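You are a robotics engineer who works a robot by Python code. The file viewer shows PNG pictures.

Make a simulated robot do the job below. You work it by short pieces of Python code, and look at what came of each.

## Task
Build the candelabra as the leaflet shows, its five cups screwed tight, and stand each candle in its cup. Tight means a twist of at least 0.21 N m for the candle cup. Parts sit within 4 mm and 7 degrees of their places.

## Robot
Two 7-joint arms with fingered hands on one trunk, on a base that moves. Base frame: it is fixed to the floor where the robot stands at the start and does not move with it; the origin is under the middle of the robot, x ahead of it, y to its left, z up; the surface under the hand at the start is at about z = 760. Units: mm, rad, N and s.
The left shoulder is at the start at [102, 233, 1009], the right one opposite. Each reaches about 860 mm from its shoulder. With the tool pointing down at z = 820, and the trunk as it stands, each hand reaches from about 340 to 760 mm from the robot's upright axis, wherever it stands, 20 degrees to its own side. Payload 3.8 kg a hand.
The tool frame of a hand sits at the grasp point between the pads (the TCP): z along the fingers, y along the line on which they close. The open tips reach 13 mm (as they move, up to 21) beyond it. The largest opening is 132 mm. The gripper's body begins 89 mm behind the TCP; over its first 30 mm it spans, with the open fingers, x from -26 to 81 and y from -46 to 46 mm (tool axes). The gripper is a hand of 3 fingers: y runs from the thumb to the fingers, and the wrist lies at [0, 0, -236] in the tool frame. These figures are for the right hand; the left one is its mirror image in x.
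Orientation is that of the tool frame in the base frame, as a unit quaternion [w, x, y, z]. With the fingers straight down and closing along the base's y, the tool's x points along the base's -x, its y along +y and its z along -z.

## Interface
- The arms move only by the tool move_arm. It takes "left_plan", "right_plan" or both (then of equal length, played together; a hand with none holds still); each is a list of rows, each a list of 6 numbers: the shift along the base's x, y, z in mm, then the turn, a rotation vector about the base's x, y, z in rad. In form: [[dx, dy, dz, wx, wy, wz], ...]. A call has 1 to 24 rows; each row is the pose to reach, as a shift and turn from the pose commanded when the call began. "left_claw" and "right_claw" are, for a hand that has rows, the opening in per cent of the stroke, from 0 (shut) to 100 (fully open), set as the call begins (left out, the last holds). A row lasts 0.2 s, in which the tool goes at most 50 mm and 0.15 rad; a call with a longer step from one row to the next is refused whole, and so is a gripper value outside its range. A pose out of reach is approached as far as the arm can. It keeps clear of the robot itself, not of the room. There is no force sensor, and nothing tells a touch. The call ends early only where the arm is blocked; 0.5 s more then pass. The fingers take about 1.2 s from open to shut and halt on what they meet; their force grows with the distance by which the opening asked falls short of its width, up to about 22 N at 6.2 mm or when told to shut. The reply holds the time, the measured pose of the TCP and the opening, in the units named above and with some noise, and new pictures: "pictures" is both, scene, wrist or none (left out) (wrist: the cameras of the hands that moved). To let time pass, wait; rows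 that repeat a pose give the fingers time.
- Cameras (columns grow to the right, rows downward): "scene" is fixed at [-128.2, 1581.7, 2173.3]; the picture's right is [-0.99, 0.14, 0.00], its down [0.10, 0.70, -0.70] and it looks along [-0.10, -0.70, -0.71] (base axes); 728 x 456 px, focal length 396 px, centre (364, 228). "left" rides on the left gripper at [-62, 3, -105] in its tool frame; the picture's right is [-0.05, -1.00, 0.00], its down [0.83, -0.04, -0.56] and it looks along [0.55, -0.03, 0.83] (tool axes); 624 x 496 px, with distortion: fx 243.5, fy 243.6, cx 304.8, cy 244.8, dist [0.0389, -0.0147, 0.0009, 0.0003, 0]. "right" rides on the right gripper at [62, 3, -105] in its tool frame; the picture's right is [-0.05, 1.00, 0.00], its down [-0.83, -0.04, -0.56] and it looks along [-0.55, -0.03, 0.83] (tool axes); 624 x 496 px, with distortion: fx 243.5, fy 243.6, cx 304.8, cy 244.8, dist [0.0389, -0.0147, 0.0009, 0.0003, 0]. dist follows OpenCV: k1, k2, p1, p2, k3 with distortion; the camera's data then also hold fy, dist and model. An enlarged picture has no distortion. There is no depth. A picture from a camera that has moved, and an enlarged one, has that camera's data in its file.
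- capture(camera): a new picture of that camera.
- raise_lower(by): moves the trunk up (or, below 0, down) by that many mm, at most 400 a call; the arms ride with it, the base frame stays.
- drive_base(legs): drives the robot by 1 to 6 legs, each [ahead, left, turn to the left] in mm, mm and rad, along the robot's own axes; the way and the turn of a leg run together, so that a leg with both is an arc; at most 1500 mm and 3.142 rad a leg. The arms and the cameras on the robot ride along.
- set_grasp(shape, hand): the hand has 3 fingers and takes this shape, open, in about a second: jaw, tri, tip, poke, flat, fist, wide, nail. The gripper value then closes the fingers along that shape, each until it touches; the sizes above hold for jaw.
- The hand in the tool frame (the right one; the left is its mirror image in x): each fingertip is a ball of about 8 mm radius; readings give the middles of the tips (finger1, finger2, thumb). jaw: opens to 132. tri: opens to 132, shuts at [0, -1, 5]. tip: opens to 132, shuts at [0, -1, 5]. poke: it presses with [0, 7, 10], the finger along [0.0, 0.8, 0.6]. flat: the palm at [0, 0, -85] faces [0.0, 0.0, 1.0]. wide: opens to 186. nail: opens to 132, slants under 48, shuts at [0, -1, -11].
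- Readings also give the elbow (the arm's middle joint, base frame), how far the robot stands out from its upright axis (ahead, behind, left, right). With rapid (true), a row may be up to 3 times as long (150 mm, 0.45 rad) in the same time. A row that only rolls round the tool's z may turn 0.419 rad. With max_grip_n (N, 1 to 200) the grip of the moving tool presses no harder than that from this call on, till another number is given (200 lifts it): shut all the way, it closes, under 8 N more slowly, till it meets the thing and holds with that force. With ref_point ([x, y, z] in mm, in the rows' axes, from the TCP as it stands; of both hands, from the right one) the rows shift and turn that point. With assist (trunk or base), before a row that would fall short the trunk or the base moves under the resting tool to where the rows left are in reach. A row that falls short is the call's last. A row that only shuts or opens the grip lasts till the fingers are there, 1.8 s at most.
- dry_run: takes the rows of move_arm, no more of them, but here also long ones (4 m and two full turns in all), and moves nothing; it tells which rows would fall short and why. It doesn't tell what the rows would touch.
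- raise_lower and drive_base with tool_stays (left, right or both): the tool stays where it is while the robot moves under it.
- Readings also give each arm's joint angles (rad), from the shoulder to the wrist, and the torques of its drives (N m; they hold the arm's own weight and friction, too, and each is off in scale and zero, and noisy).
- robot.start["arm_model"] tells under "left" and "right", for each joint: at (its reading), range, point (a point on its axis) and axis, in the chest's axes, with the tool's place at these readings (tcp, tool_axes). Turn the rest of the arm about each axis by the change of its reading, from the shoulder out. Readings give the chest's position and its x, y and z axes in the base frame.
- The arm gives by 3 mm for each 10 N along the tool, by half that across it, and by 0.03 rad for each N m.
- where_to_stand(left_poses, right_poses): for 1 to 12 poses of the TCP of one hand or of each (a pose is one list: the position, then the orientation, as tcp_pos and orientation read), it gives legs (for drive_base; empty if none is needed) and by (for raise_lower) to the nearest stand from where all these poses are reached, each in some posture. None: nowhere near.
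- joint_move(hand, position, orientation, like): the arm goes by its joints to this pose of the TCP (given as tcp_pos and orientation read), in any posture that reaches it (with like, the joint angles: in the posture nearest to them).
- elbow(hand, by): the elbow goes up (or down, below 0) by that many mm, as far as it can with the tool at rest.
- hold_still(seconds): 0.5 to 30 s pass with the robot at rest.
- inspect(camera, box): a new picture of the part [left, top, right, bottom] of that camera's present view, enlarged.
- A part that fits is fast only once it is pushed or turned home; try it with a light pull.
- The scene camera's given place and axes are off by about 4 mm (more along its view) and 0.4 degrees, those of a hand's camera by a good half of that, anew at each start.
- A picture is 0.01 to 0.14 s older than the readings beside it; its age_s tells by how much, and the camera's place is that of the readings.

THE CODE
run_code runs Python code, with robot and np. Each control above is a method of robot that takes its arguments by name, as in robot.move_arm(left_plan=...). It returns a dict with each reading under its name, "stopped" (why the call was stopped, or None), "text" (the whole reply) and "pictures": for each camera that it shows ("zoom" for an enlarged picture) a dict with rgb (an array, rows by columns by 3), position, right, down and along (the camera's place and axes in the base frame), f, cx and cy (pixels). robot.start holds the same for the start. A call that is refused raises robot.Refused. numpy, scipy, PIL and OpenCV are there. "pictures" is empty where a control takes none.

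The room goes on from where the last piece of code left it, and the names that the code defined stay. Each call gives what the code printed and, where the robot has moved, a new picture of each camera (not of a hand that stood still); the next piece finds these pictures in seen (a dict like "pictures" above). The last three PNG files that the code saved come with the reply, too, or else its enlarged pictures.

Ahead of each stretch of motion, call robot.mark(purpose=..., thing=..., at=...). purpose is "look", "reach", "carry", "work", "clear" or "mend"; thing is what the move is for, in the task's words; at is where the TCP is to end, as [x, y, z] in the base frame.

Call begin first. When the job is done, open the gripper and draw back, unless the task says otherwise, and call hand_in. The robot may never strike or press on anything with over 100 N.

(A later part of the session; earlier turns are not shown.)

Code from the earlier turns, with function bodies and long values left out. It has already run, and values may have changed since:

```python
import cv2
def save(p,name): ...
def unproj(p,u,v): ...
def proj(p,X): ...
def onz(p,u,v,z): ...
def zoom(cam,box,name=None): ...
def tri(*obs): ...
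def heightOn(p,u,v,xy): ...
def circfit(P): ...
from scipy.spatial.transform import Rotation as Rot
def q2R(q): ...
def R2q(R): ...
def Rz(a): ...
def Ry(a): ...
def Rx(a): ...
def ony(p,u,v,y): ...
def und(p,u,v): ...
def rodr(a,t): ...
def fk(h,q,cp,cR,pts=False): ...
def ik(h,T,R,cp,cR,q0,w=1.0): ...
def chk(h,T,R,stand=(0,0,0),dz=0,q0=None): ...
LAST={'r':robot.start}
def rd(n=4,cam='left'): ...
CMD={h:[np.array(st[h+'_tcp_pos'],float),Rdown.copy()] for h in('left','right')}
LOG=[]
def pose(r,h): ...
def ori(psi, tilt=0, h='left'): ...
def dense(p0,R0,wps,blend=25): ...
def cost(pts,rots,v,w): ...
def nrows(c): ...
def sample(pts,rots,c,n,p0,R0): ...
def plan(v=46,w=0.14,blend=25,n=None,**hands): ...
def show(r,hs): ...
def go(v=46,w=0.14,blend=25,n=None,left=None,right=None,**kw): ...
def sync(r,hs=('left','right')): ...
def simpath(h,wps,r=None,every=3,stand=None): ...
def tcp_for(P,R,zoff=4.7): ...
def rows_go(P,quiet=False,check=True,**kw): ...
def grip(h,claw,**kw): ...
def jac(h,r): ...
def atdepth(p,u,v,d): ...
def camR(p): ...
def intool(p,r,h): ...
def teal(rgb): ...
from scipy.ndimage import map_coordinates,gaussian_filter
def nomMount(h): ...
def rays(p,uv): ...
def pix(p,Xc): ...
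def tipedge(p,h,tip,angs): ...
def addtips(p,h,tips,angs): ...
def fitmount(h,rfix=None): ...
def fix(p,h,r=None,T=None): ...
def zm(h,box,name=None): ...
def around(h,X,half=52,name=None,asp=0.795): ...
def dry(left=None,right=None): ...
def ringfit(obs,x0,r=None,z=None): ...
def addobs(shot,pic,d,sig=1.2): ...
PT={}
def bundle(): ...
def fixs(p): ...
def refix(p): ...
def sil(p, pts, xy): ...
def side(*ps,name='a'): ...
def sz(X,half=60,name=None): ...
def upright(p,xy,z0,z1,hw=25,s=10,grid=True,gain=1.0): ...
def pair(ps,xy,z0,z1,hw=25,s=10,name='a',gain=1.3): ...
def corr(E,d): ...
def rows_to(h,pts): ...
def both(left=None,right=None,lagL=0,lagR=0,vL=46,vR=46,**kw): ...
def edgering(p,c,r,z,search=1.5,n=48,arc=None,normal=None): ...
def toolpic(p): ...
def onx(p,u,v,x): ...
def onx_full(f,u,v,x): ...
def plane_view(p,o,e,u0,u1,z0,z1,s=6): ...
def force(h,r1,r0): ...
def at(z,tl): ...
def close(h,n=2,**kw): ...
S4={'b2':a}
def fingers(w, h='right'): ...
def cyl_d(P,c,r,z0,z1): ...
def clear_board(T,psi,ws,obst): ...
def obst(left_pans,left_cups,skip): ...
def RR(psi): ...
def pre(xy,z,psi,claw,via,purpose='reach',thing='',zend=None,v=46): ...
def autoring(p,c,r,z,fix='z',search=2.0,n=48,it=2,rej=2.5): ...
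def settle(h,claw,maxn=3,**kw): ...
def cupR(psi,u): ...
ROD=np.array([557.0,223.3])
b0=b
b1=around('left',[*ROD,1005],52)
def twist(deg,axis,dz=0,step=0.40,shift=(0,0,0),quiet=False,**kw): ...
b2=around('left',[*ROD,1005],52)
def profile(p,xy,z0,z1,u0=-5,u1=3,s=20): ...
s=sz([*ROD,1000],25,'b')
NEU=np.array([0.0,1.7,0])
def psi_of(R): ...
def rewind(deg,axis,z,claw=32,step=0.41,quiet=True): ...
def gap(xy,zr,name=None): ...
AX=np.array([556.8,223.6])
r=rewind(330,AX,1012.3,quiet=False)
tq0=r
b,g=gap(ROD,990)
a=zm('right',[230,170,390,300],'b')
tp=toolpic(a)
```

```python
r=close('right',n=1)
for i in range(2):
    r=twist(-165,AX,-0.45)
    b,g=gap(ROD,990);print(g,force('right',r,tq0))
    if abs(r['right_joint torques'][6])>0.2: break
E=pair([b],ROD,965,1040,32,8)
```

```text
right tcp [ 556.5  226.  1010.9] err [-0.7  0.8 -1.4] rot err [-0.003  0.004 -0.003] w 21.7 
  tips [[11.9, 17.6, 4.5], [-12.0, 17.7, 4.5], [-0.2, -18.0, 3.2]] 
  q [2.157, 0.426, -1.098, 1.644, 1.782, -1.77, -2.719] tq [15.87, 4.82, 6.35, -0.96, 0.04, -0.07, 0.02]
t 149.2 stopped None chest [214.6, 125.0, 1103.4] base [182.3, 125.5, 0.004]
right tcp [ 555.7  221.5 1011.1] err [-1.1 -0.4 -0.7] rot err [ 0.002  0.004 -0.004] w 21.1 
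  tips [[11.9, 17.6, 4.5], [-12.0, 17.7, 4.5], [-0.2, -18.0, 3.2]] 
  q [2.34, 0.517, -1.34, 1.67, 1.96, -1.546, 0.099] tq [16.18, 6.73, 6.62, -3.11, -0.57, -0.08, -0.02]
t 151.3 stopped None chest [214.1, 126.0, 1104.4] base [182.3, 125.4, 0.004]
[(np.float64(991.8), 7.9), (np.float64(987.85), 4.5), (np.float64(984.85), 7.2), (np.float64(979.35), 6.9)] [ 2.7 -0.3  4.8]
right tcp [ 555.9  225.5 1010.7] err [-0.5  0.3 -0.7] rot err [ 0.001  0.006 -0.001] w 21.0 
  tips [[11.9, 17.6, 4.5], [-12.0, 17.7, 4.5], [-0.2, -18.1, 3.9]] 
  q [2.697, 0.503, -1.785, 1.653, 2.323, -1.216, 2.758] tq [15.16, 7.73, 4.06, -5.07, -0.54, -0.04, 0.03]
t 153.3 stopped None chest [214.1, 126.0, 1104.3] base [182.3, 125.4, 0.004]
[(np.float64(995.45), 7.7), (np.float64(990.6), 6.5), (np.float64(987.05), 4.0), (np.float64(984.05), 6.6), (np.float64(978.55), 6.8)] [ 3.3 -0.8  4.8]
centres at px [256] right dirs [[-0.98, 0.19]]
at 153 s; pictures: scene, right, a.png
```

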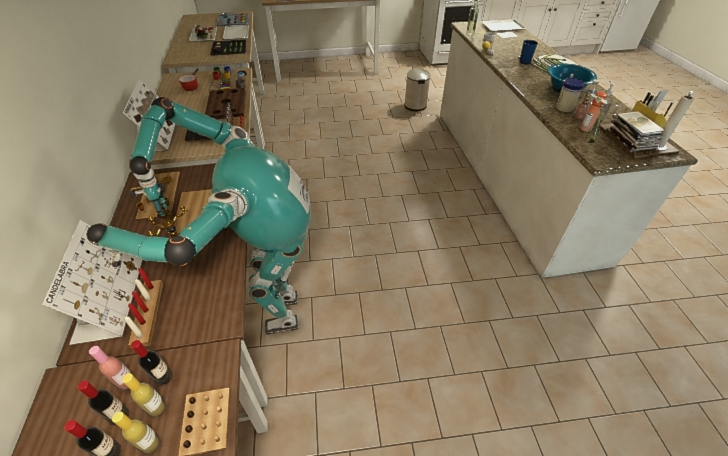

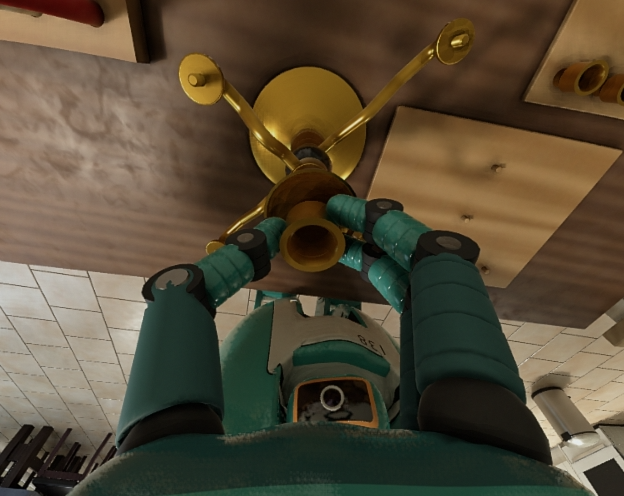

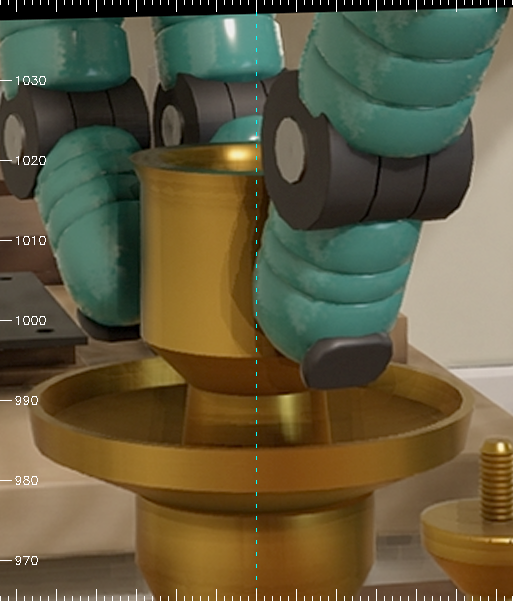

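```python
r=grip('right',32)
r=rewind(330,AX,1011.0);tq0=r
ref=zm('left',[180,150,420,340])
r=close('right',n=1)
for i in range(4):
    r=twist(-82,AX,-0.2)
    b,g=gap(ROD,990);print(g,force('right',r,tq0))
    if abs(r['right_joint torques'][6])>0.2: break
now=zm('left',[180,150,420,340]);side(ref,now,name='b')
E=pair([b],ROD,965,1040,32,8)
```

```text
right tcp [ 556.5  225.  1012.7] err [ 0.1 -0.2  1.3] rot err [-0.001  0.004 -0.003] w 41.7 
  tips [[12.1, 29.2, 5.3], [-12.4, 29.4, 5.4], [-0.2, -30.3, 4.7]] 
  q [2.698, 0.504, -1.785, 1.653, 2.321, -1.218, 2.759] tq [13.18, 6.28, 4.29, -3.86, 0.08, 0.01, 0.02]
t 154.4 stopped None chest [214.2, 126.0, 1104.3] base [182.3, 125.4, 0.004]
right tcp [ 555.9  225.3 1010.7] err [-1.3  0.1 -0.3] rot err [-0.005  0.009 -0.005] w 20.9 
  tips [[12.7, 18.4, 5.2], [-11.6, 17.6, 4.9], [-0.1, -19.1, 4.0]] 
  q [2.131, 0.417, -1.087, 1.642, 1.766, -1.782, -2.716] tq [15.26, 4.61, 6.07, -0.42, -0.09, 0.02, -0.03]
t 159.1 stopped None chest [213.9, 123.8, 1106.7] base [182.3, 125.4, 0.004]
right tcp [ 558.7  223.  1010.9] err [ 0.2 -0.4  0.1] rot err [ 0.002  0.007 -0.002] w 21.2 
  tips [[12.7, 18.4, 5.2], [-11.6, 17.6, 4.9], [-0.5, -17.9, 3.3]] 
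  q [2.238, 0.475, -1.213, 1.653, 1.866, -1.662, -1.319] tq [16.17, 5.21, 6.78, -2.21, -0.22, 0.05, -0.05]
t 160.8 stopped None chest [215.2, 125.1, 1103.6] base [182.3, 125.4, 0.004]
[(np.float64(995.15), 10.6), (np.float64(990.3), 6.7), (np.float64(983.9), 4.6), (np.float64(978.55), 6.3)] [1.5 0.9 2.7]
right tcp [ 557.2  222.9 1010.1] err [ 0.4  1.  -0.5] rot err [ 0.002 -0.004 -0.001] w 20.7 
  tips [[12.6, 16.4, 5.5], [-12.1, 17.5, 5.1], [-0.5, -18.4, 4.5]] 
  q [2.328, 0.511, -1.342, 1.676, 1.944, -1.543, 0.087] tq [15.37, 6.69, 6.51, -3.34, -0.54, 0.19, -0.03]
t 162.1 stopped None chest [214.3, 124.8, 1107.8] base [182.3, 125.5, 0.005]
[(np.float64(990.65), 5.2), (np.float64(987.55), 3.6), (np.float64(984.55), 6.8), (np.float64(979.05), 6.4)] [3.  1.5 2.6]
right tcp [ 555.2  222.9 1009.4] err [ 0.1 -0.4 -1. ] rot err [-0.004  0.001 -0.001] w 20.7 
  tips [[12.6, 16.4, 5.5], [-12.1, 17.5, 5.1], [0.5, -19.1, 4.0]] 
  q [2.477, 0.522, -1.518, 1.667, 2.084, -1.407, 1.449] tq [16.13, 6.46, 6.02, -3.72, -0.36, 0.54, 0.07]
t 163.2 stopped None chest [215.9, 124.8, 1106.0] base [182.3, 125.4, 0.004]
[(np.float64(995.7), 8.1), (np.float64(990.9), 6.9), (np.float64(988.1), 4.4), (np.float64(985.05), 5.9), (np.float64(979.55), 7.6)] [2.5 2.7 3.5]
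right tcp [ 555.9  225.4 1009.2] err [-0.4  0.2 -1. ] rot err [-0.004 -0.001  0.001] w 20.7 
  tips [[12.6, 16.4, 5.5], [-11.5, 18.3, 5.3], [0.3, -18.3, 4.2]] 
  q [2.677, 0.504, -1.763, 1.656, 2.293, -1.23, 2.744] tq [14.86, 8.42, 4.59, -5.02, -0.53, 0.01, -0.01]
t 164.5 stopped None chest [216.3, 125.1, 1104.1] base [182.3, 125.5, 0.005]
[(np.float64(995.4), 8.0), (np.float64(990.55), 6.5), (np.float64(988.0), 4.0), (np.float64(984.95), 7.2), (np.float64(979.45), 6.1)] [3.9 0.1 4.8]
centres at px [256] right dirs [[-0.98, 0.19]]
at 164 s; pictures: scene, b.png, a.png
```

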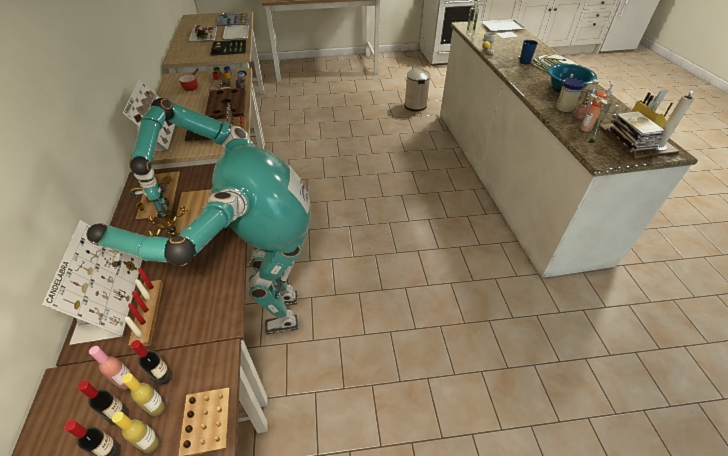

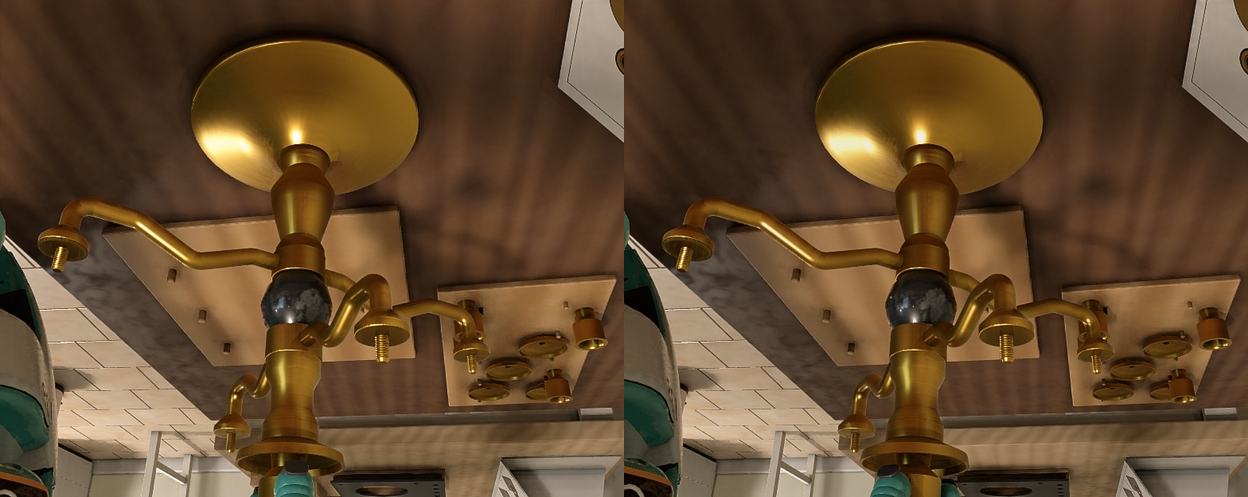

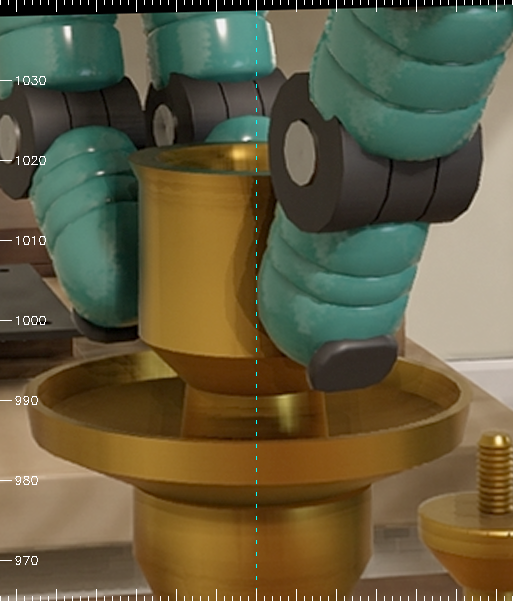

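```python
r=grip('right',32)
r=rewind(328,AX,1010.0);tq0=r
r=close('right',n=1)
for i in range(4):
    r=twist(-82,AX,-0.2)
    b,g=gap(ROD,990);print(g,force('right',r,tq0))
    if abs(r['right_joint torques'][6])>0.15: break
now=zm('left',[180,150,420,340]);side(ref,now,name='b')
E=pair([b],ROD,965,1040,32,8)
```

```text
right tcp [ 556.   225.3 1009.1] err [-0.3  0.1 -1.1] rot err [-0.004 -0.001  0.001] w 41.2 
  tips [[11.6, 28.7, 5.8], [-11.5, 29.0, 6.5], [0.7, -29.7, 4.0]] 
  q [2.677, 0.504, -1.763, 1.656, 2.293, -1.232, 2.744] tq [13.73, 6.58, 3.84, -3.7, 0.04, 0.05, 0.05]
t 166.2 stopped None chest [216.3, 125.0, 1104.1] base [182.3, 125.4, 0.004]
right tcp [ 556.6  225.  1008.6] err [-0.6 -0.2 -1.4] rot err [-0.003  0.004 -0.003] w 20.0 
  tips [[11.6, 18.3, 5.5], [-12.3, 18.0, 5.1], [-0.1, -18.8, 4.1]] 
  q [2.131, 0.419, -1.086, 1.649, 1.763, -1.78, -2.716] tq [15.72, 4.55, 6.26, -1.59, -0.04, 0.04, -0.03]
t 171.0 stopped None chest [214.6, 124.6, 1105.7] base [182.3, 125.4, 0.004]
right tcp [ 558.6  224.  1008.5] err [ 0.1  0.6 -1.3] rot err [ 0.006  0.005 -0.005] w 20.1 
  tips [[11.6, 18.3, 5.5], [-12.3, 18.0, 5.1], [-0.1, -18.8, 4.1]] 
  q [2.208, 0.468, -1.187, 1.66, 1.838, -1.681, -1.306] tq [15.1, 5.47, 5.89, -1.78, 0.13, 0.05, 0.03]
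t 172.3 stopped None chest [214.8, 124.6, 1105.2] base [182.3, 125.4, 0.004]
[(np.float64(995.2), 10.5), (np.float64(990.35), 5.7), (np.float64(987.85), 3.6), (np.float64(984.85), 5.3), (np.float64(979.35), 6.2)] [-0.5  0.5 -1.3]
right tcp [ 557.4  221.8 1007.8] err [ 0.6 -0.1 -1.8] rot err [0.006 0.    0.003] w 20.1 
  tips [[11.9, 16.9, 4.4], [-12.3, 18.0, 5.1], [-0.1, -18.8, 4.1]] 
  q [2.299, 0.506, -1.328, 1.677, 1.925, -1.548, 0.084] tq [15.64, 5.94, 5.8, -2.7, -0.32, -0.18, 0.1]
t 173.5 stopped None chest [213.4, 124.2, 1109.5] base [182.3, 125.4, 0.004]
[(np.float64(990.4), 5.1), (np.float64(984.9), 6.4), (np.float64(979.45), 5.7)] [ 1.5 -0.2 -0. ]
right tcp [ 555.7  223.2 1010.6] err [ 0.6 -0.1  1.2] rot err [-0.001 -0.002  0.007] w 20.1 
  tips [[11.9, 16.9, 4.4], [-12.1, 16.8, 5.0], [-0.1, -18.8, 4.1]] 
  q [2.44, 0.52, -1.497, 1.676, 2.053, -1.412, 1.454] tq [14.29, 5.85, 5.21, -3.15, 0.14, -0.26, 0.21]
t 174.8 stopped None chest [213.7, 124.3, 1109.1] base [182.3, 125.4, 0.004]
[(np.float64(994.15), 6.7), (np.float64(989.3), 4.4), (np.float64(986.9), 4.0), (np.float64(983.9), 6.0), (np.float64(978.4), 7.9), (np.float64(975.55), 4.2)] [-0.  -0.7 -1.1]
centres at px [256] right dirs [[-0.98, 0.19]]
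at 175 s; pictures: scene, right, b.png, a.png
```

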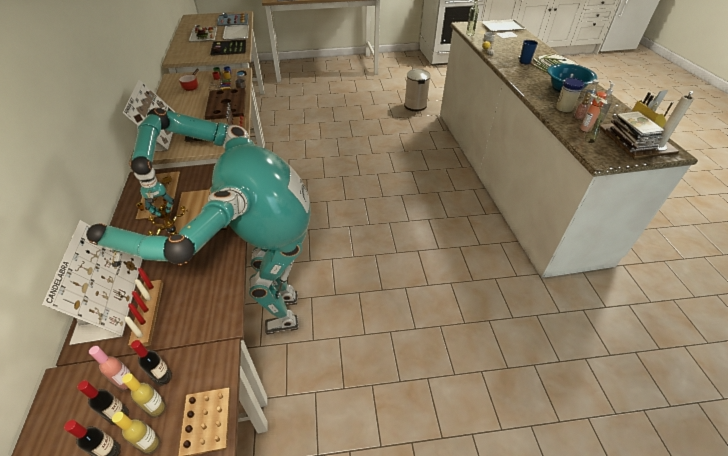

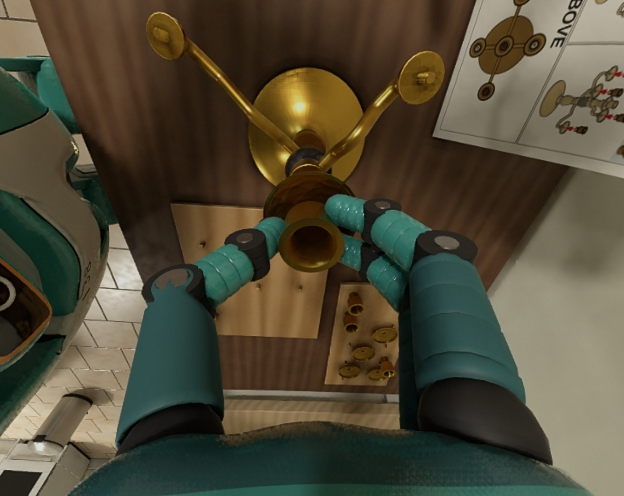

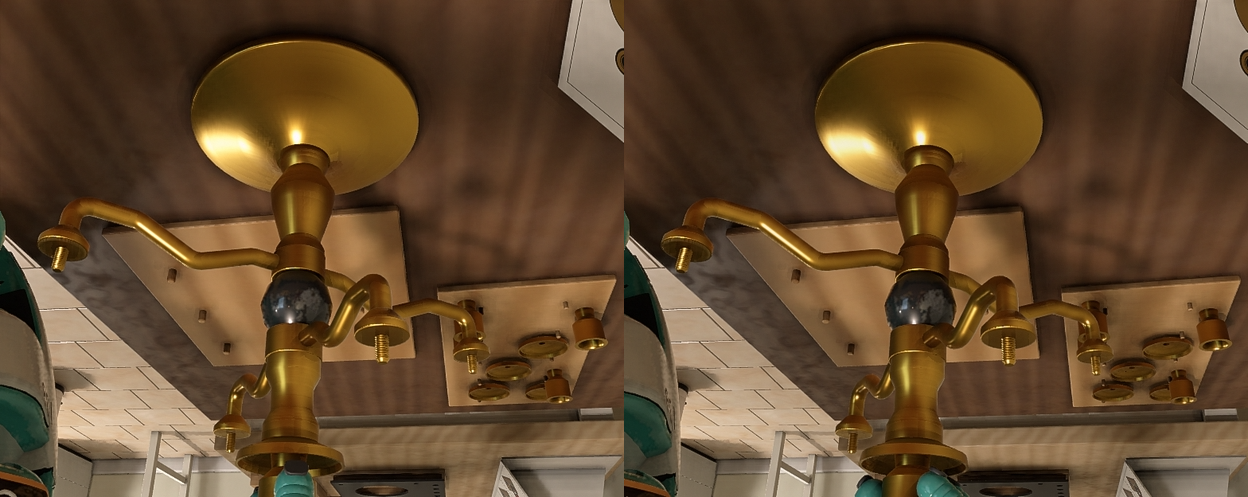

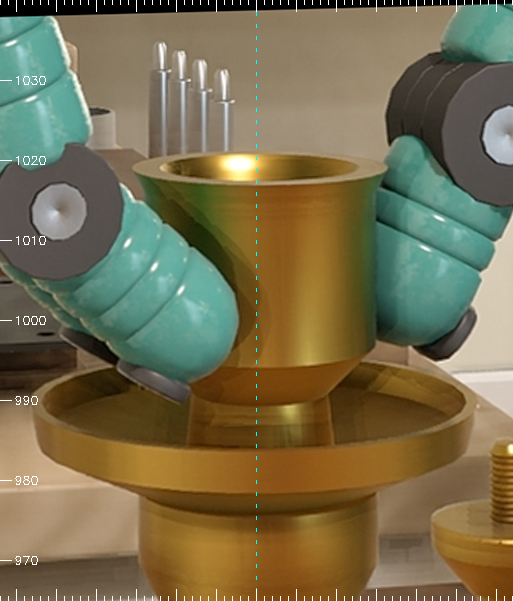

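```python
free7=[x['right_joint torques'][6] for x in LOG[:60]];print(np.mean(free7),np.std(free7))
ref2=now
r=twist(-80,AX,0,step=0.3)
t7=[r['right_joint torques'][6]]
for i in range(2):
    r=robot.hold_still(seconds=0.5);LAST['r']=r;t7.append(r['right_joint torques'][6])
print(t7)
b,g=gap(ROD,990);print(g)
now=zm('left',[180,150,420,340]);side(ref2,now,name='b')
E=pair([b],ROD,965,1040,32,8)
```

```text
-0.013666666666666666 0.04434586289109228
right tcp [ 559.4  224.  1007. ] err [ 3.2 -1.2 -2.4] rot err [0.    0.    0.002] w 19.0 
  tips [[11.4, 12.6, 4.5], [-11.2, 20.1, 5.9], [-0.3, -18.2, 4.2]] 
  q [2.609, 0.51, -1.721, 1.66, 2.236, -1.248, 2.731] tq [14.25, 5.89, 6.06, -2.13, 1.81, -0.3, 0.27]
t 176.3 stopped None chest [213.6, 124.9, 1112.5] base [182.4, 125.4, 0.004]
[0.27, 0.25, 0.32]
[(np.float64(995.25), 8.4), (np.float64(990.35), 3.7), (np.float64(985.0), 7.6), (np.float64(979.6), 7.6), (np.float64(976.75), 4.2)]
centres at px [256] right dirs [[-0.98, 0.18]]
at 177 s; pictures: scene, right, b.png, a.png
```

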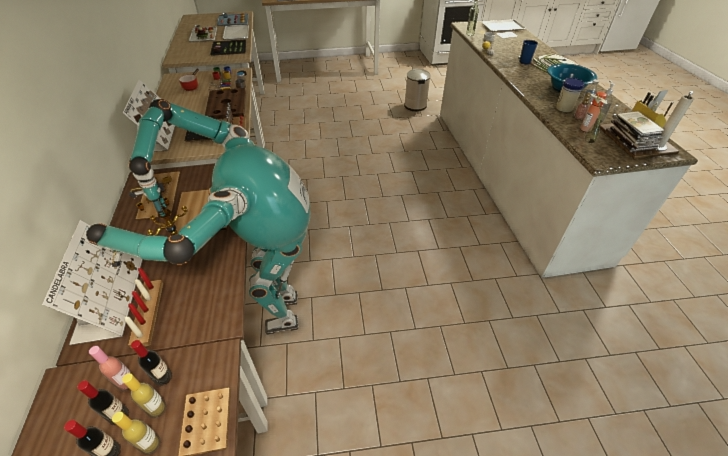

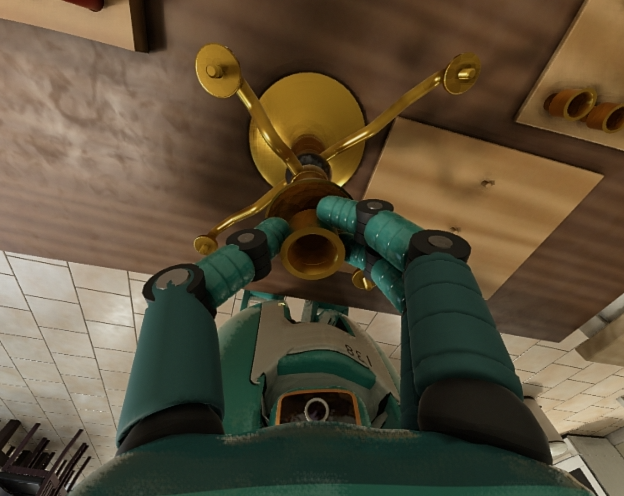

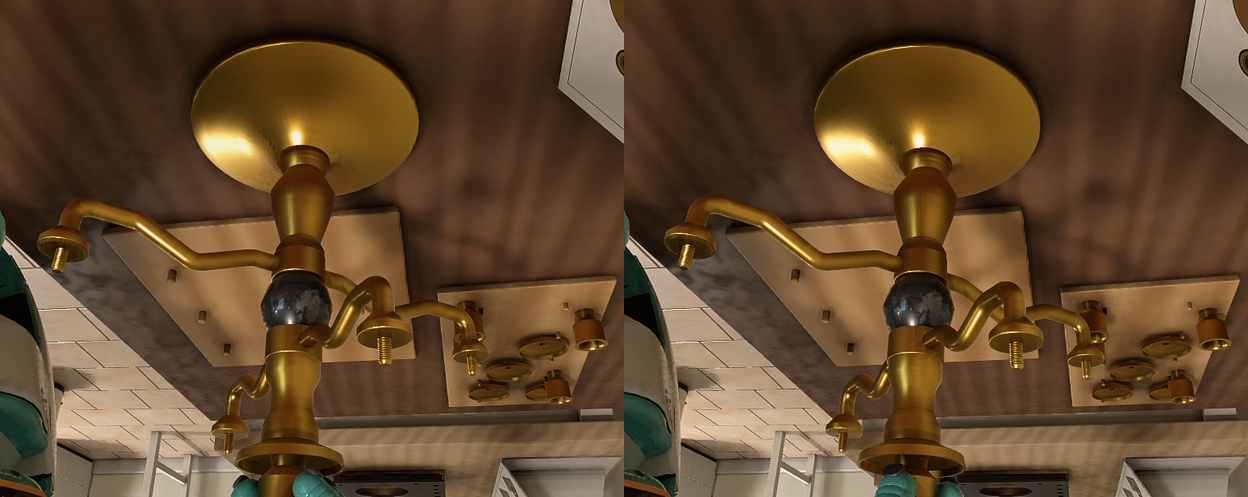

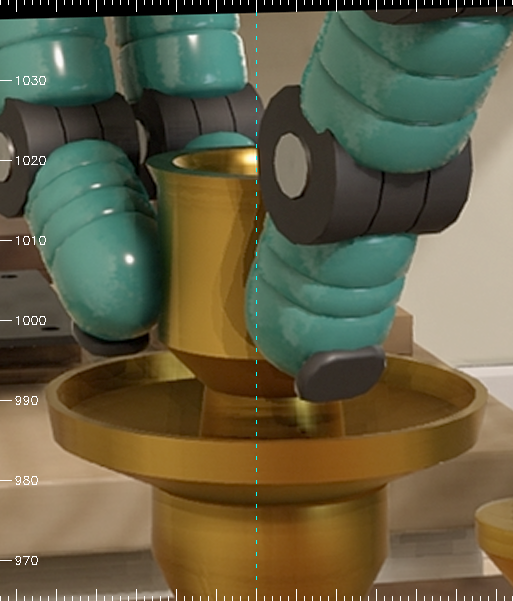

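```python
def wrench(h,rs,r0s):
    t1=np.mean([x[h+'_joint torques'] for x in rs],0);t0=np.mean([x[h+'_joint torques'] for x in r0s],0);J=jac(h,rs[-1]);dt=t1-t0
    Wt=np.array([.6,.6,.6,.8,8,8,20])
    A=J.T[:,[0,1,2,5]]
    return np.linalg.lstsq(A*Wt[:,None],dt*Wt,rcond=None)[0]
free=[x for x in LOG[-30:] if x['right_width']>35 and x['right_joint angles'][6]>2.5]
w=wrench('right',[LOG[-1],r],free);print(len(free),w)
a=zm('right',[230,170,390,300],'a');tp=toolpic(a);c=autoring(tp,[-4,1.5],16,-11,fix='r',search=3)[0];print(c)
e=a['Rt']@np.r_[c[:2],0]/1000;print('twist about the cup',w[3]-np.cross(e,w[:3])[2])
```

```text
3 [-7.02172328 -0.43119267  3.04197695 -0.26207271]
[ -4.79   1.18 -11.52  16.  ]
twist about the cup -0.2450342241445213
at 177 s; pictures: a.png
```

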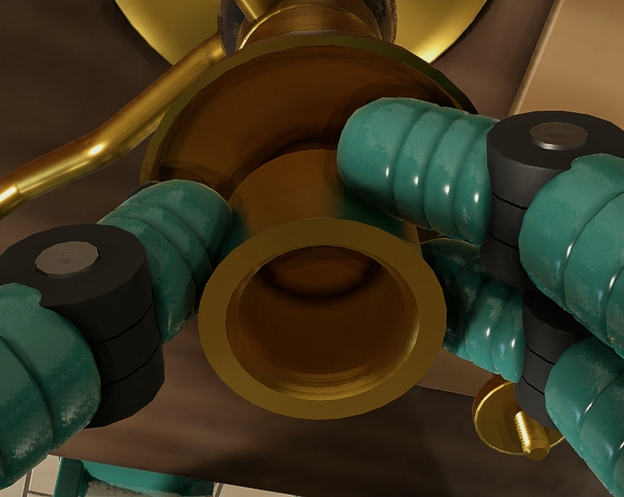

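```python
def samples(n):
    out=[]
    for i in range(n):
        x=robot.hold_still(seconds=0.5);out.append(x);LAST['r']=x
    return out
held=[LOG[-1],r]+samples(5)
print([x['right_joint torques'][6] for x in held],np.mean([x['right_joint torques'] for x in held],0).round(3),np.mean([x['right_joint angles'] for x in held],0).round(4))
r=grip('right',32);fr=[r]+samples(2)
print([x['right_joint torques'][6] for x in fr],np.mean([x['right_joint torques'] for x in fr],0).round(3),np.mean([x['right_joint angles'] for x in fr],0).round(4))
allfree=[x['right_joint torques'][6] for x in LOG if x['right_width']>35 or LOG.index(x)<40] if False else [x['right_joint torques'][6] for i,x in enumerate(LOG) if x['right_width']>35 or i<40]
print(len(allfree),np.mean(allfree))
a=zm('right',[230,170,390,300],'a');tp=toolpic(a);c=autoring(tp,[-2,1.5],16,-10,fix='r',search=3)[0];print(c)
b,g=gap(ROD,990);print(g);E=pair([b],ROD,965,1040,32,8,'b')
```

```text
[0.27, 0.32, 0.35, 0.32, 0.27, 0.3, 0.25] [14.496  5.76   6.136 -2.373  1.683 -0.107  0.297] [ 2.6116  0.5077 -1.7229  1.6594  2.2354 -1.2489  2.7336]
right tcp [ 556.5  222.9 1009.7] err [ 0.3 -2.3  0.3] rot err [-0.002 -0.002  0.   ] w 44.0 
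  tips [[12.3, 30.5, 4.7], [-12.2, 28.7, 4.4], [0.5, -30.2, 5.4]] 
  q [2.615, 0.506, -1.721, 1.663, 2.238, -1.246, 2.74] tq [13.5, 6.67, 4.54, -3.75, 0.04, -0.02, -0.09]
t 181.2 stopped None chest [212.4, 125.6, 1111.5] base [182.3, 125.4, 0.004]
[-0.09, -0.03, 0.0] [13.697  6.107  4.62  -3.767  0.033 -0.033 -0.04 ] [ 2.6137  0.506  -1.721   1.663   2.238  -1.2473  2.74  ]
59 -0.007627118644067798
[ -2.01   3.04 -11.06  16.  ]
[(np.float64(995.0), 13.9), (np.float64(990.2), 4.2), (np.float64(984.85), 7.1), (np.float64(979.45), 7.7), (np.float64(976.55), 4.2)]
centres at px [256] right dirs [[-0.98, 0.18]]
at 182 s; pictures: scene, right, a.png, b.png
```

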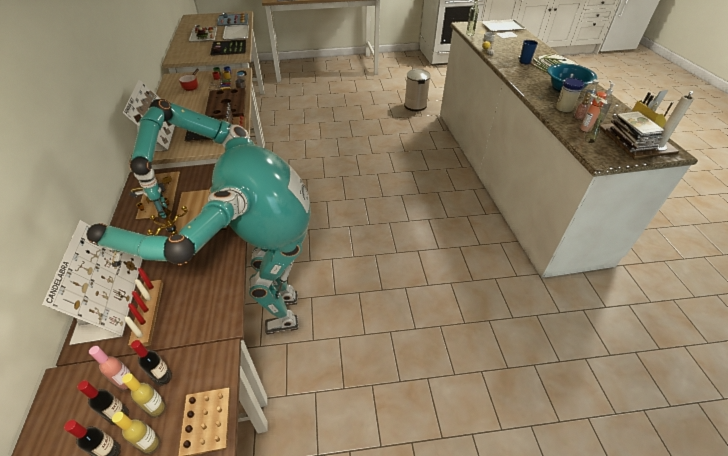

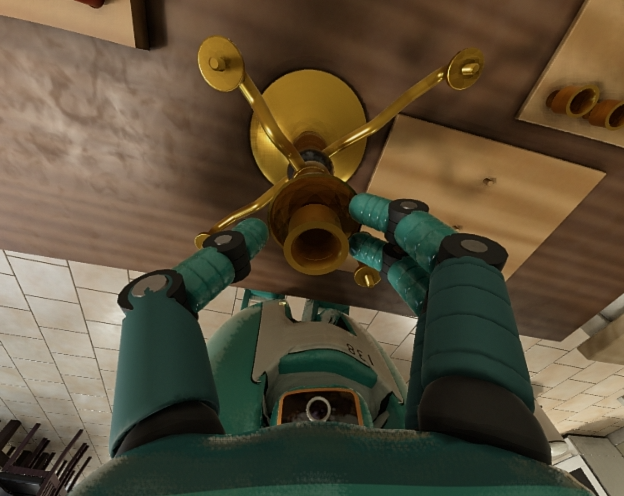

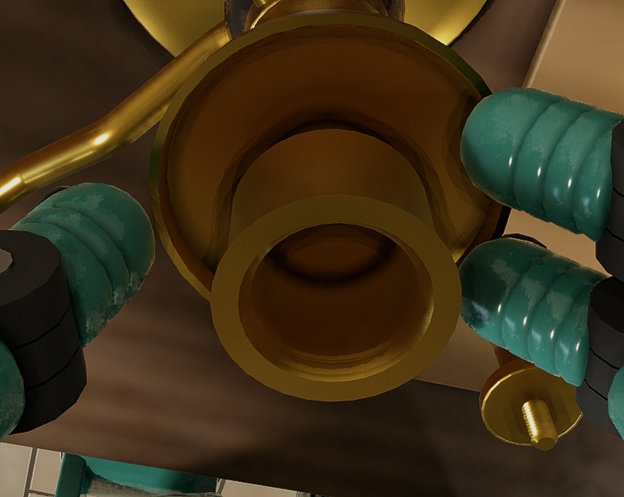

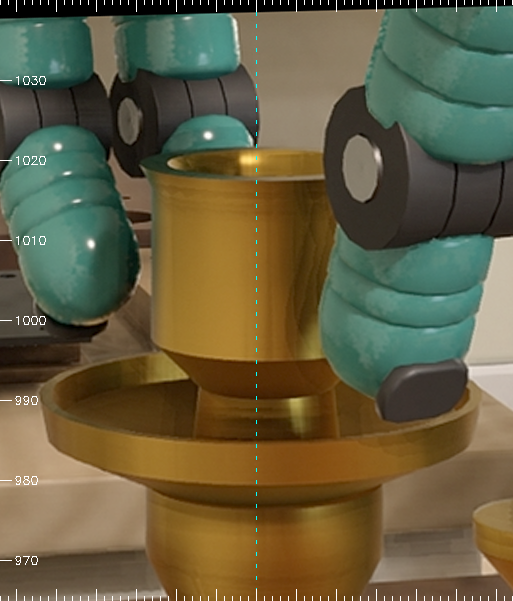

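```python
aL=zm('left',[180,190,400,365],'a');aR=zm('right',[160,20,500,300],'b')
for k in ['p2','p3','p4','p5']:
    print(k,[(ps,int(clear_board(np.r_[PT[k][:2],781.5],ps,(50,66),obst(['p2','p3','p4','p5'],['cA','cB','cD','cE'],k)))) for ps in range(-135,136,10)])
```

```text
p2 [(-135, -2), (-125, 4), (-115, 11), (-105, 17), (-95, 17), (-85, 12), (-75, 7), (-65, 1), (-55, -2), (-45, -5), (-35, -3), (-25, 0), (-15, -3), (-5, -5), (5, -2), (15, -2), (25, -2), (35, 2), (45, 9), (55, 16), (65, 17), (75, 20), (85, 17), (95, 18), (105, 14), (115, 7), (125, 2), (135, 0)]
p3 [(-135, -9), (-125, -12), (-115, -7), (-105, -11), (-95, -10), (-85, -4), (-75, 0), (-65, 3), (-55, 2), (-45, 0), (-35, -1), (-25, 0), (-15, 0), (-5, -1), (5, 0), (15, 4), (25, 1), (35, -4), (45, -7), (55, -7), (65, -10), (75, -8), (85, -3), (95, 1), (105, 6), (115, 2), (125, 2), (135, 4)]
p4 [(-135, 0), (-125, -1), (-115, -4), (-105, -4), (-95, -2), (-85, -4), (-75, -4), (-65, -3), (-55, 1), (-45, 4), (-35, 0), (-25, -1), (-15, -7), (-5, -4), (5, -7), (15, -5), (25, 0), (35, -2), (45, -7), (55, -5), (65, 0), (75, -2), (85, -3), (95, -3), (105, 0), (115, 5), (125, 7), (135, 1)]
p5 [(-135, 5), (-125, 7), (-115, 1), (-105, -2), (-95, -3), (-85, -3), (-75, 0), (-65, 5), (-55, 6), (-45, 0), (-35, -8), (-25, -17), (-15, -19), (-5, -13), (5, -18), (15, -18), (25, -11), (35, -5), (45, 0), (55, -1), (65, -4), (75, -4), (85, -2), (95, -4), (105, -4), (115, -3), (125, 1), (135, 3)]
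at 182 s; pictures: a.png, b.png
```

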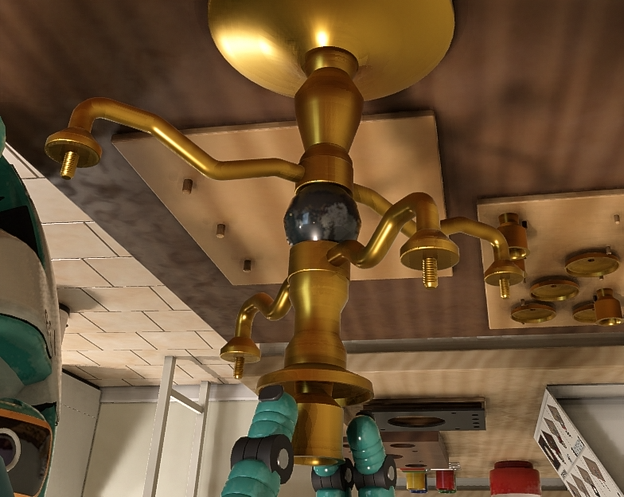

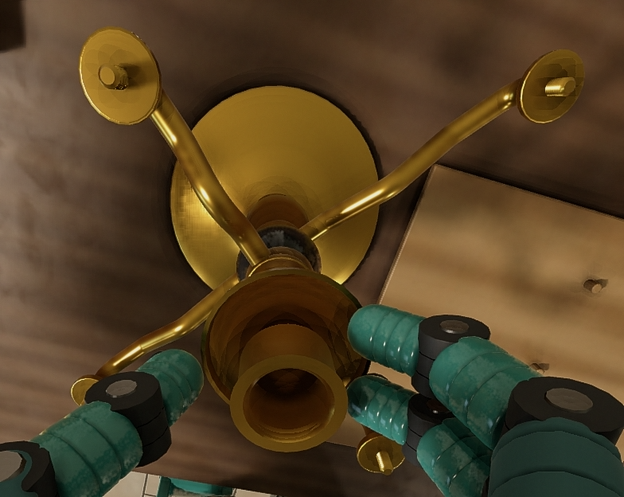

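```python
ST={}
for k,l,rr in (('SF',(431,285),(107,75)),('LF',(505,298),(570,85)),('SN',(238,376),(385,470))):
    X,e=tri((aL,*l),(aR,*rr));ST[k]=X;print(k,X,e)
ROD=(ST['SF'][:2]+ST['SN'][:2])/2;print(ROD)
print('LN',onz(aL,67,177,ST['LF'][2]),2*ROD-ST['LF'][:2],'LF by z',onz(aR,570,85,914.5),'SF',onz(aR,107,75,965.5),'SN',onz(aR,385,470,965.5))
S4['pre2']=(aL,aR)
p0=CMD['right'][0]
r=pre(PT['p2'],815,-100,52,[(p0+[0,0,42],None),([640,60,1030],RR(-135)),([755,-120,920],RR(-105))],thing='pan 2',zend=781)
a=around('right',PT['p2'],75,'a');print(a['T']-CMD['right'][0])
aL=zm('left',[180,190,400,365],'b')
```

```text
SF [613.3 289.7 964.5] [0.1, 0.1]
LF [655.7 136.2 915.8] [0.8, 0.8]
SN [496.4 150.7 964.5] [0.5, 0.5]
[554.85 220.2 ]
LN [456.75329324 304.3649115  915.8       ] [454.  304.2] LF by z [656.81022051 135.45781535 914.5       ] SF [613.21334933 289.40449899 965.5       ] SN [496.52238656 151.20195785 965.5       ]
right tcp [ 774.8 -156.2  816. ] err [0.1 0.9 1. ] rot err [-0.006  0.    -0.004] w 67.6 
  tips [[12.0, 42.1, 4.5], [-12.3, 42.0, 5.9], [0.1, -43.2, 3.6]] 
  q [1.922, 1.089, -1.789, 1.34, 1.843, -1.178, 0.766] tq [16.3, 5.36, 5.27, -1.51, -0.05, 0.12, 0.06]
t 185.4 stopped None chest [212.1, 125.4, 1112.2] base [182.3, 125.5, 0.004]
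[-0.07887706  0.9931838   0.7736411 ]
at 185 s; pictures: scene, right, a.png, b.png
```

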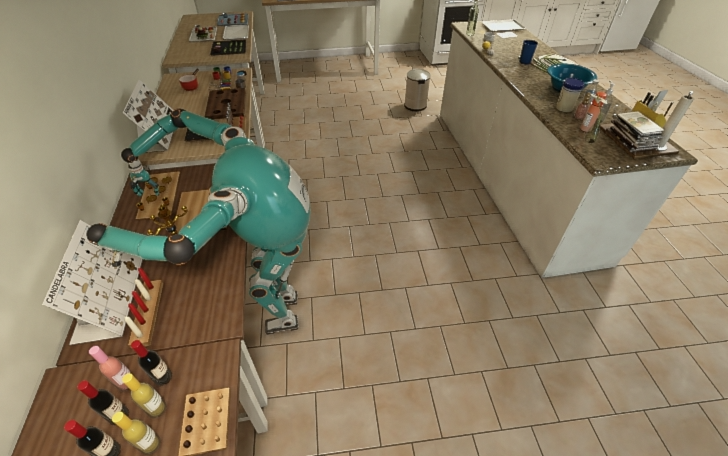

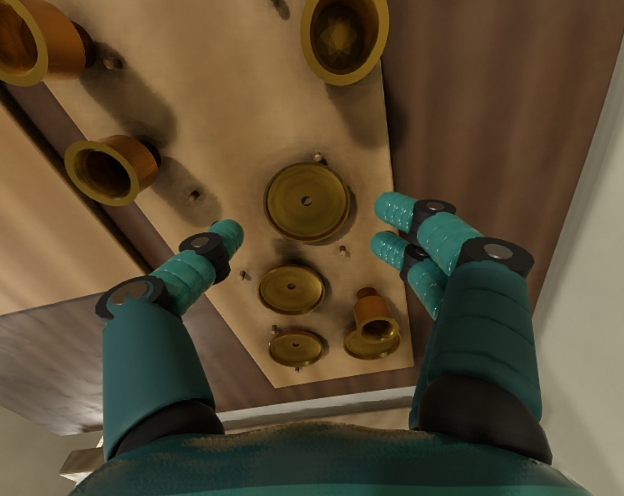

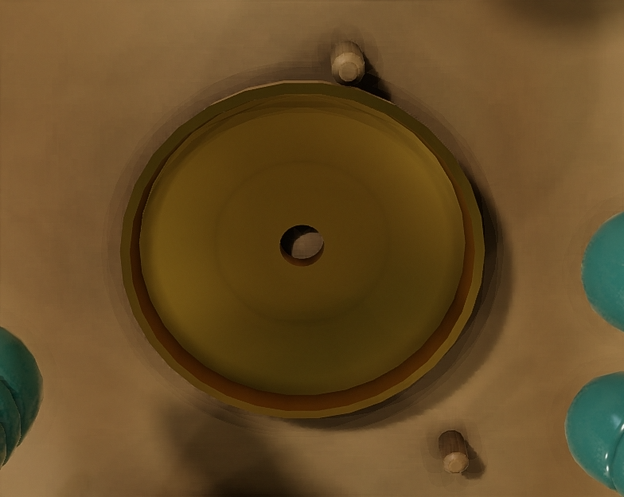

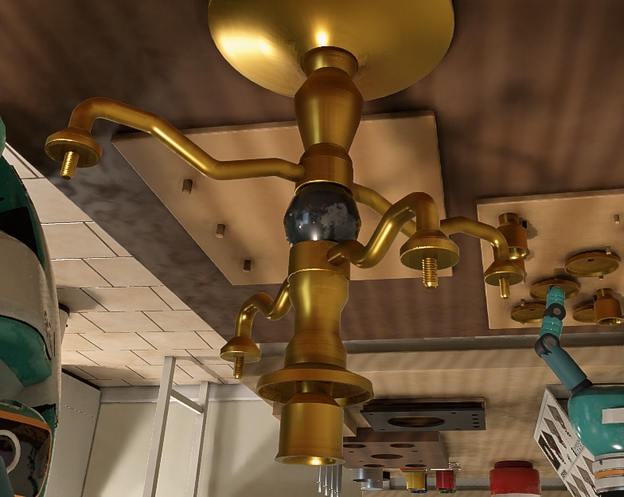

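```python
far=zm('right',[225,235,415,386],'b');S4['far']=far
def pick_pan(a,uv,psi,z=781.7):
    c=autoring(a,onz(a,*uv,771),3.55,771,search=1)[0];print('hole',c)
    dl=a['T']-CMD['right'][0];R=RR(psi)
    G=np.r_[c[:2],z]-dl*0.8+R[:,0]*0.0+R[:,1]*0.6
    r=go(right=[(G,R)],v=14,quiet=True)
    r=close('right',n=3,max_grip_n=12)
    if r['right_width']>50: r=robot.hold_still(seconds=0.5);LAST['r']=r;print('w',r['right_width'],r['right_fingertips'])
    return r
r=pick_pan(a,(302,245),-100)
h1=zm('right',[200,130,410,300],'a');print(h1['T'])
```

```text
hole [ 773.1  -156.61  771.      3.53]
right tcp [ 772.2 -159.8  781.4] err [-1.6 -2.3  0.3] rot err [-0.006  0.    -0.004] w 46.2 
  tips [[12.4, 31.5, 5.7], [-12.3, 31.2, 4.5], [0.2, -30.7, 4.5]] 
  q [1.859, 1.065, -1.789, 1.319, 1.813, -1.124, 0.768] tq [15.53, 4.52, 4.91, -1.4, 0.21, 0.22, -0.04]
t 188.1 stopped None chest [211.8, 125.3, 1112.2] base [182.3, 125.4, 0.004]
[ 772.17857602 -159.39728383  782.30092853]
at 188 s; pictures: scene, right, b.png, a.png
```

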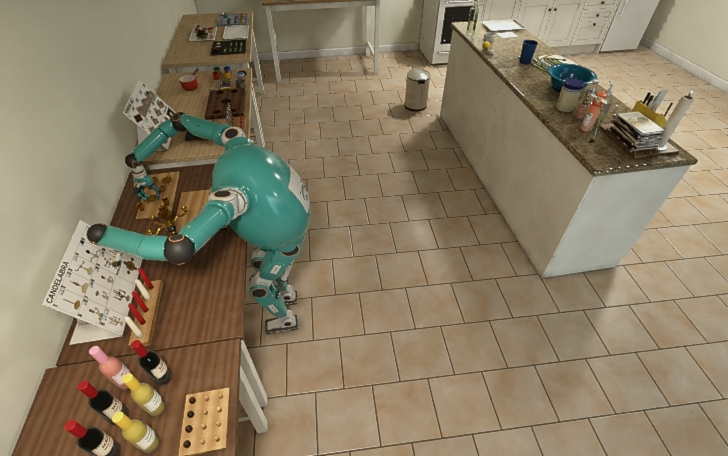

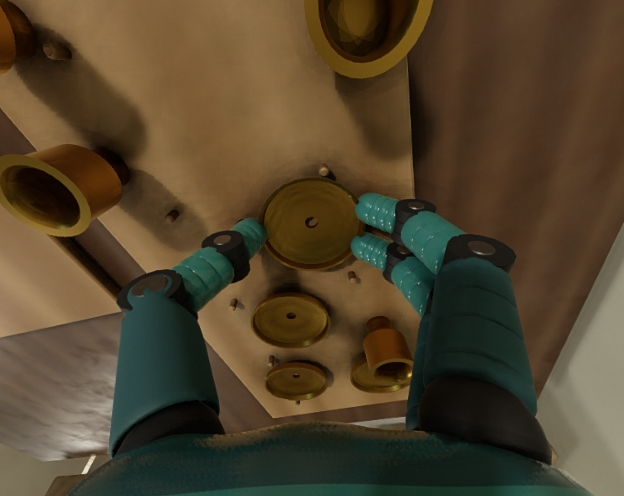

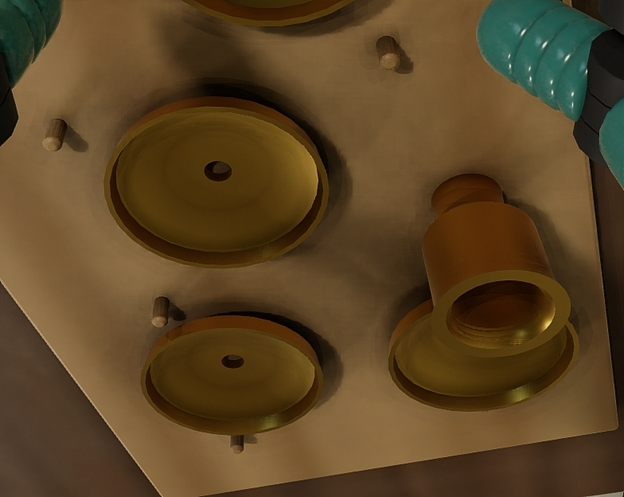

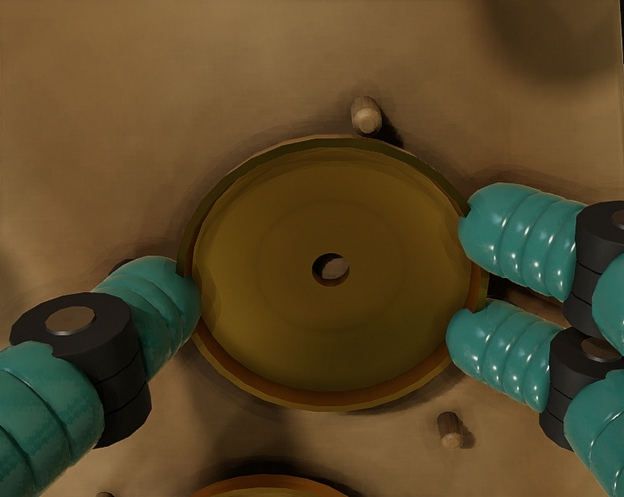

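```python
def pan_in_hand(name=None):
    h=zm('right',[255,180,359,263],name);tp=toolpic(h)
    g=cv2.cvtColor(h['rgb'],cv2.COLOR_RGB2GRAY).astype(float)
    best=None
    for x in np.arange(-3,4.1,1):
        for y in np.arange(-4,4.1,1):
            t=np.linspace(0,2*np.pi,24,endpoint=False)
            def ring(r):
                uv=proj(tp,np.c_[x+r*np.cos(t),y+r*np.sin(t),np.full(24,10.5)]);return np.stack([map_coordinates(h['rgb'][...,k].astype(float),[uv[:,1],uv[:,0]],order=1) for k in range(3)],1)
            sc_=np.linalg.norm(ring(2.7)-ring(4.4),axis=1);sc_=np.percentile(sc_,25)
            if best is None or sc_>best[0]: best=(sc_,x,y)
    c=autoring(tp,best[1:],3.55,10.5,search=1)[0];return c,h
def carry_pan(key,psi,via,thing):
    S=ST[key];robot.mark(purpose='carry',thing=thing,at=[float(S[0]),float(S[1]),float(S[2]+1)])
    r=go(right=[(CMD['right'][0]+[0,0,48],None)],v=22,quiet=True);print('w',r['right_width'],r['right_fingertips'])
    c,h=pan_in_hand('b');print('hole in hand',c)
    assert 42<r['right_width']<50 and abs(c[3]-3.55)<0.25
    R=RR(psi);Gp=np.r_[S[:2],0]-R@np.r_[c[:2],0];Gp[2]=S[2]+13.5+6
    r=go(right=via+[(Gp+[0,-4,22],R),(Gp,R)],v=44)
    return r
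def look(key,zl=-45,zh=30,hw=32,s=7,scene=True):
    S=ST[key];a=zm('right',[225,110,395,290]);b=around('left',S+[0,0,5],52);ps=[a,b]
    if scene: ps.append(sz(S,30))
    return pair(ps,S[:2],S[2]+zl,S[2]+zh,hw,s),a,b
ST['LF']=np.array([656.2,135.9,915.0]);ST['LN']=np.array([454.5,304.3,915.0]);ST['SF'][2]=ST['SN'][2]=965.0
r=carry_pan('LF',-30,[([725,-20,920],RR(-70))],'pan 2')
E,a,b=look('LF');save(a,'c.png')
```

```text
w 46.3 [[12.4, 31.5, 5.7], [-12.3, 31.2, 4.5], [0.2, -30.7, 4.5]]
hole in hand [ 1.78  1.31 10.5   3.61]
right tcp [657.4 132.2 934.2] err [ 0.3 -1.7 -0.3] rot err [ 0.005 -0.003 -0.002] w 46.0 
  tips [[12.4, 31.5, 5.7], [-12.3, 31.2, 4.5], [0.2, -30.7, 4.5]] 
  q [2.231, 0.705, -1.611, 1.641, 1.894, -1.346, 0.302] tq [17.22, 5.06, 6.69, -1.93, 0.01, -0.07, 0.04]
t 192.0 stopped None chest [212.0, 124.4, 1111.2] base [182.2, 125.4, 0.004]
centres at px [224, 673, 1122] right dirs [[-0.47, -0.88], [-1.0, -0.09], [-0.88, -0.48]]
at 192 s; pictures: scene, right, b.png, a.png, c.png
```

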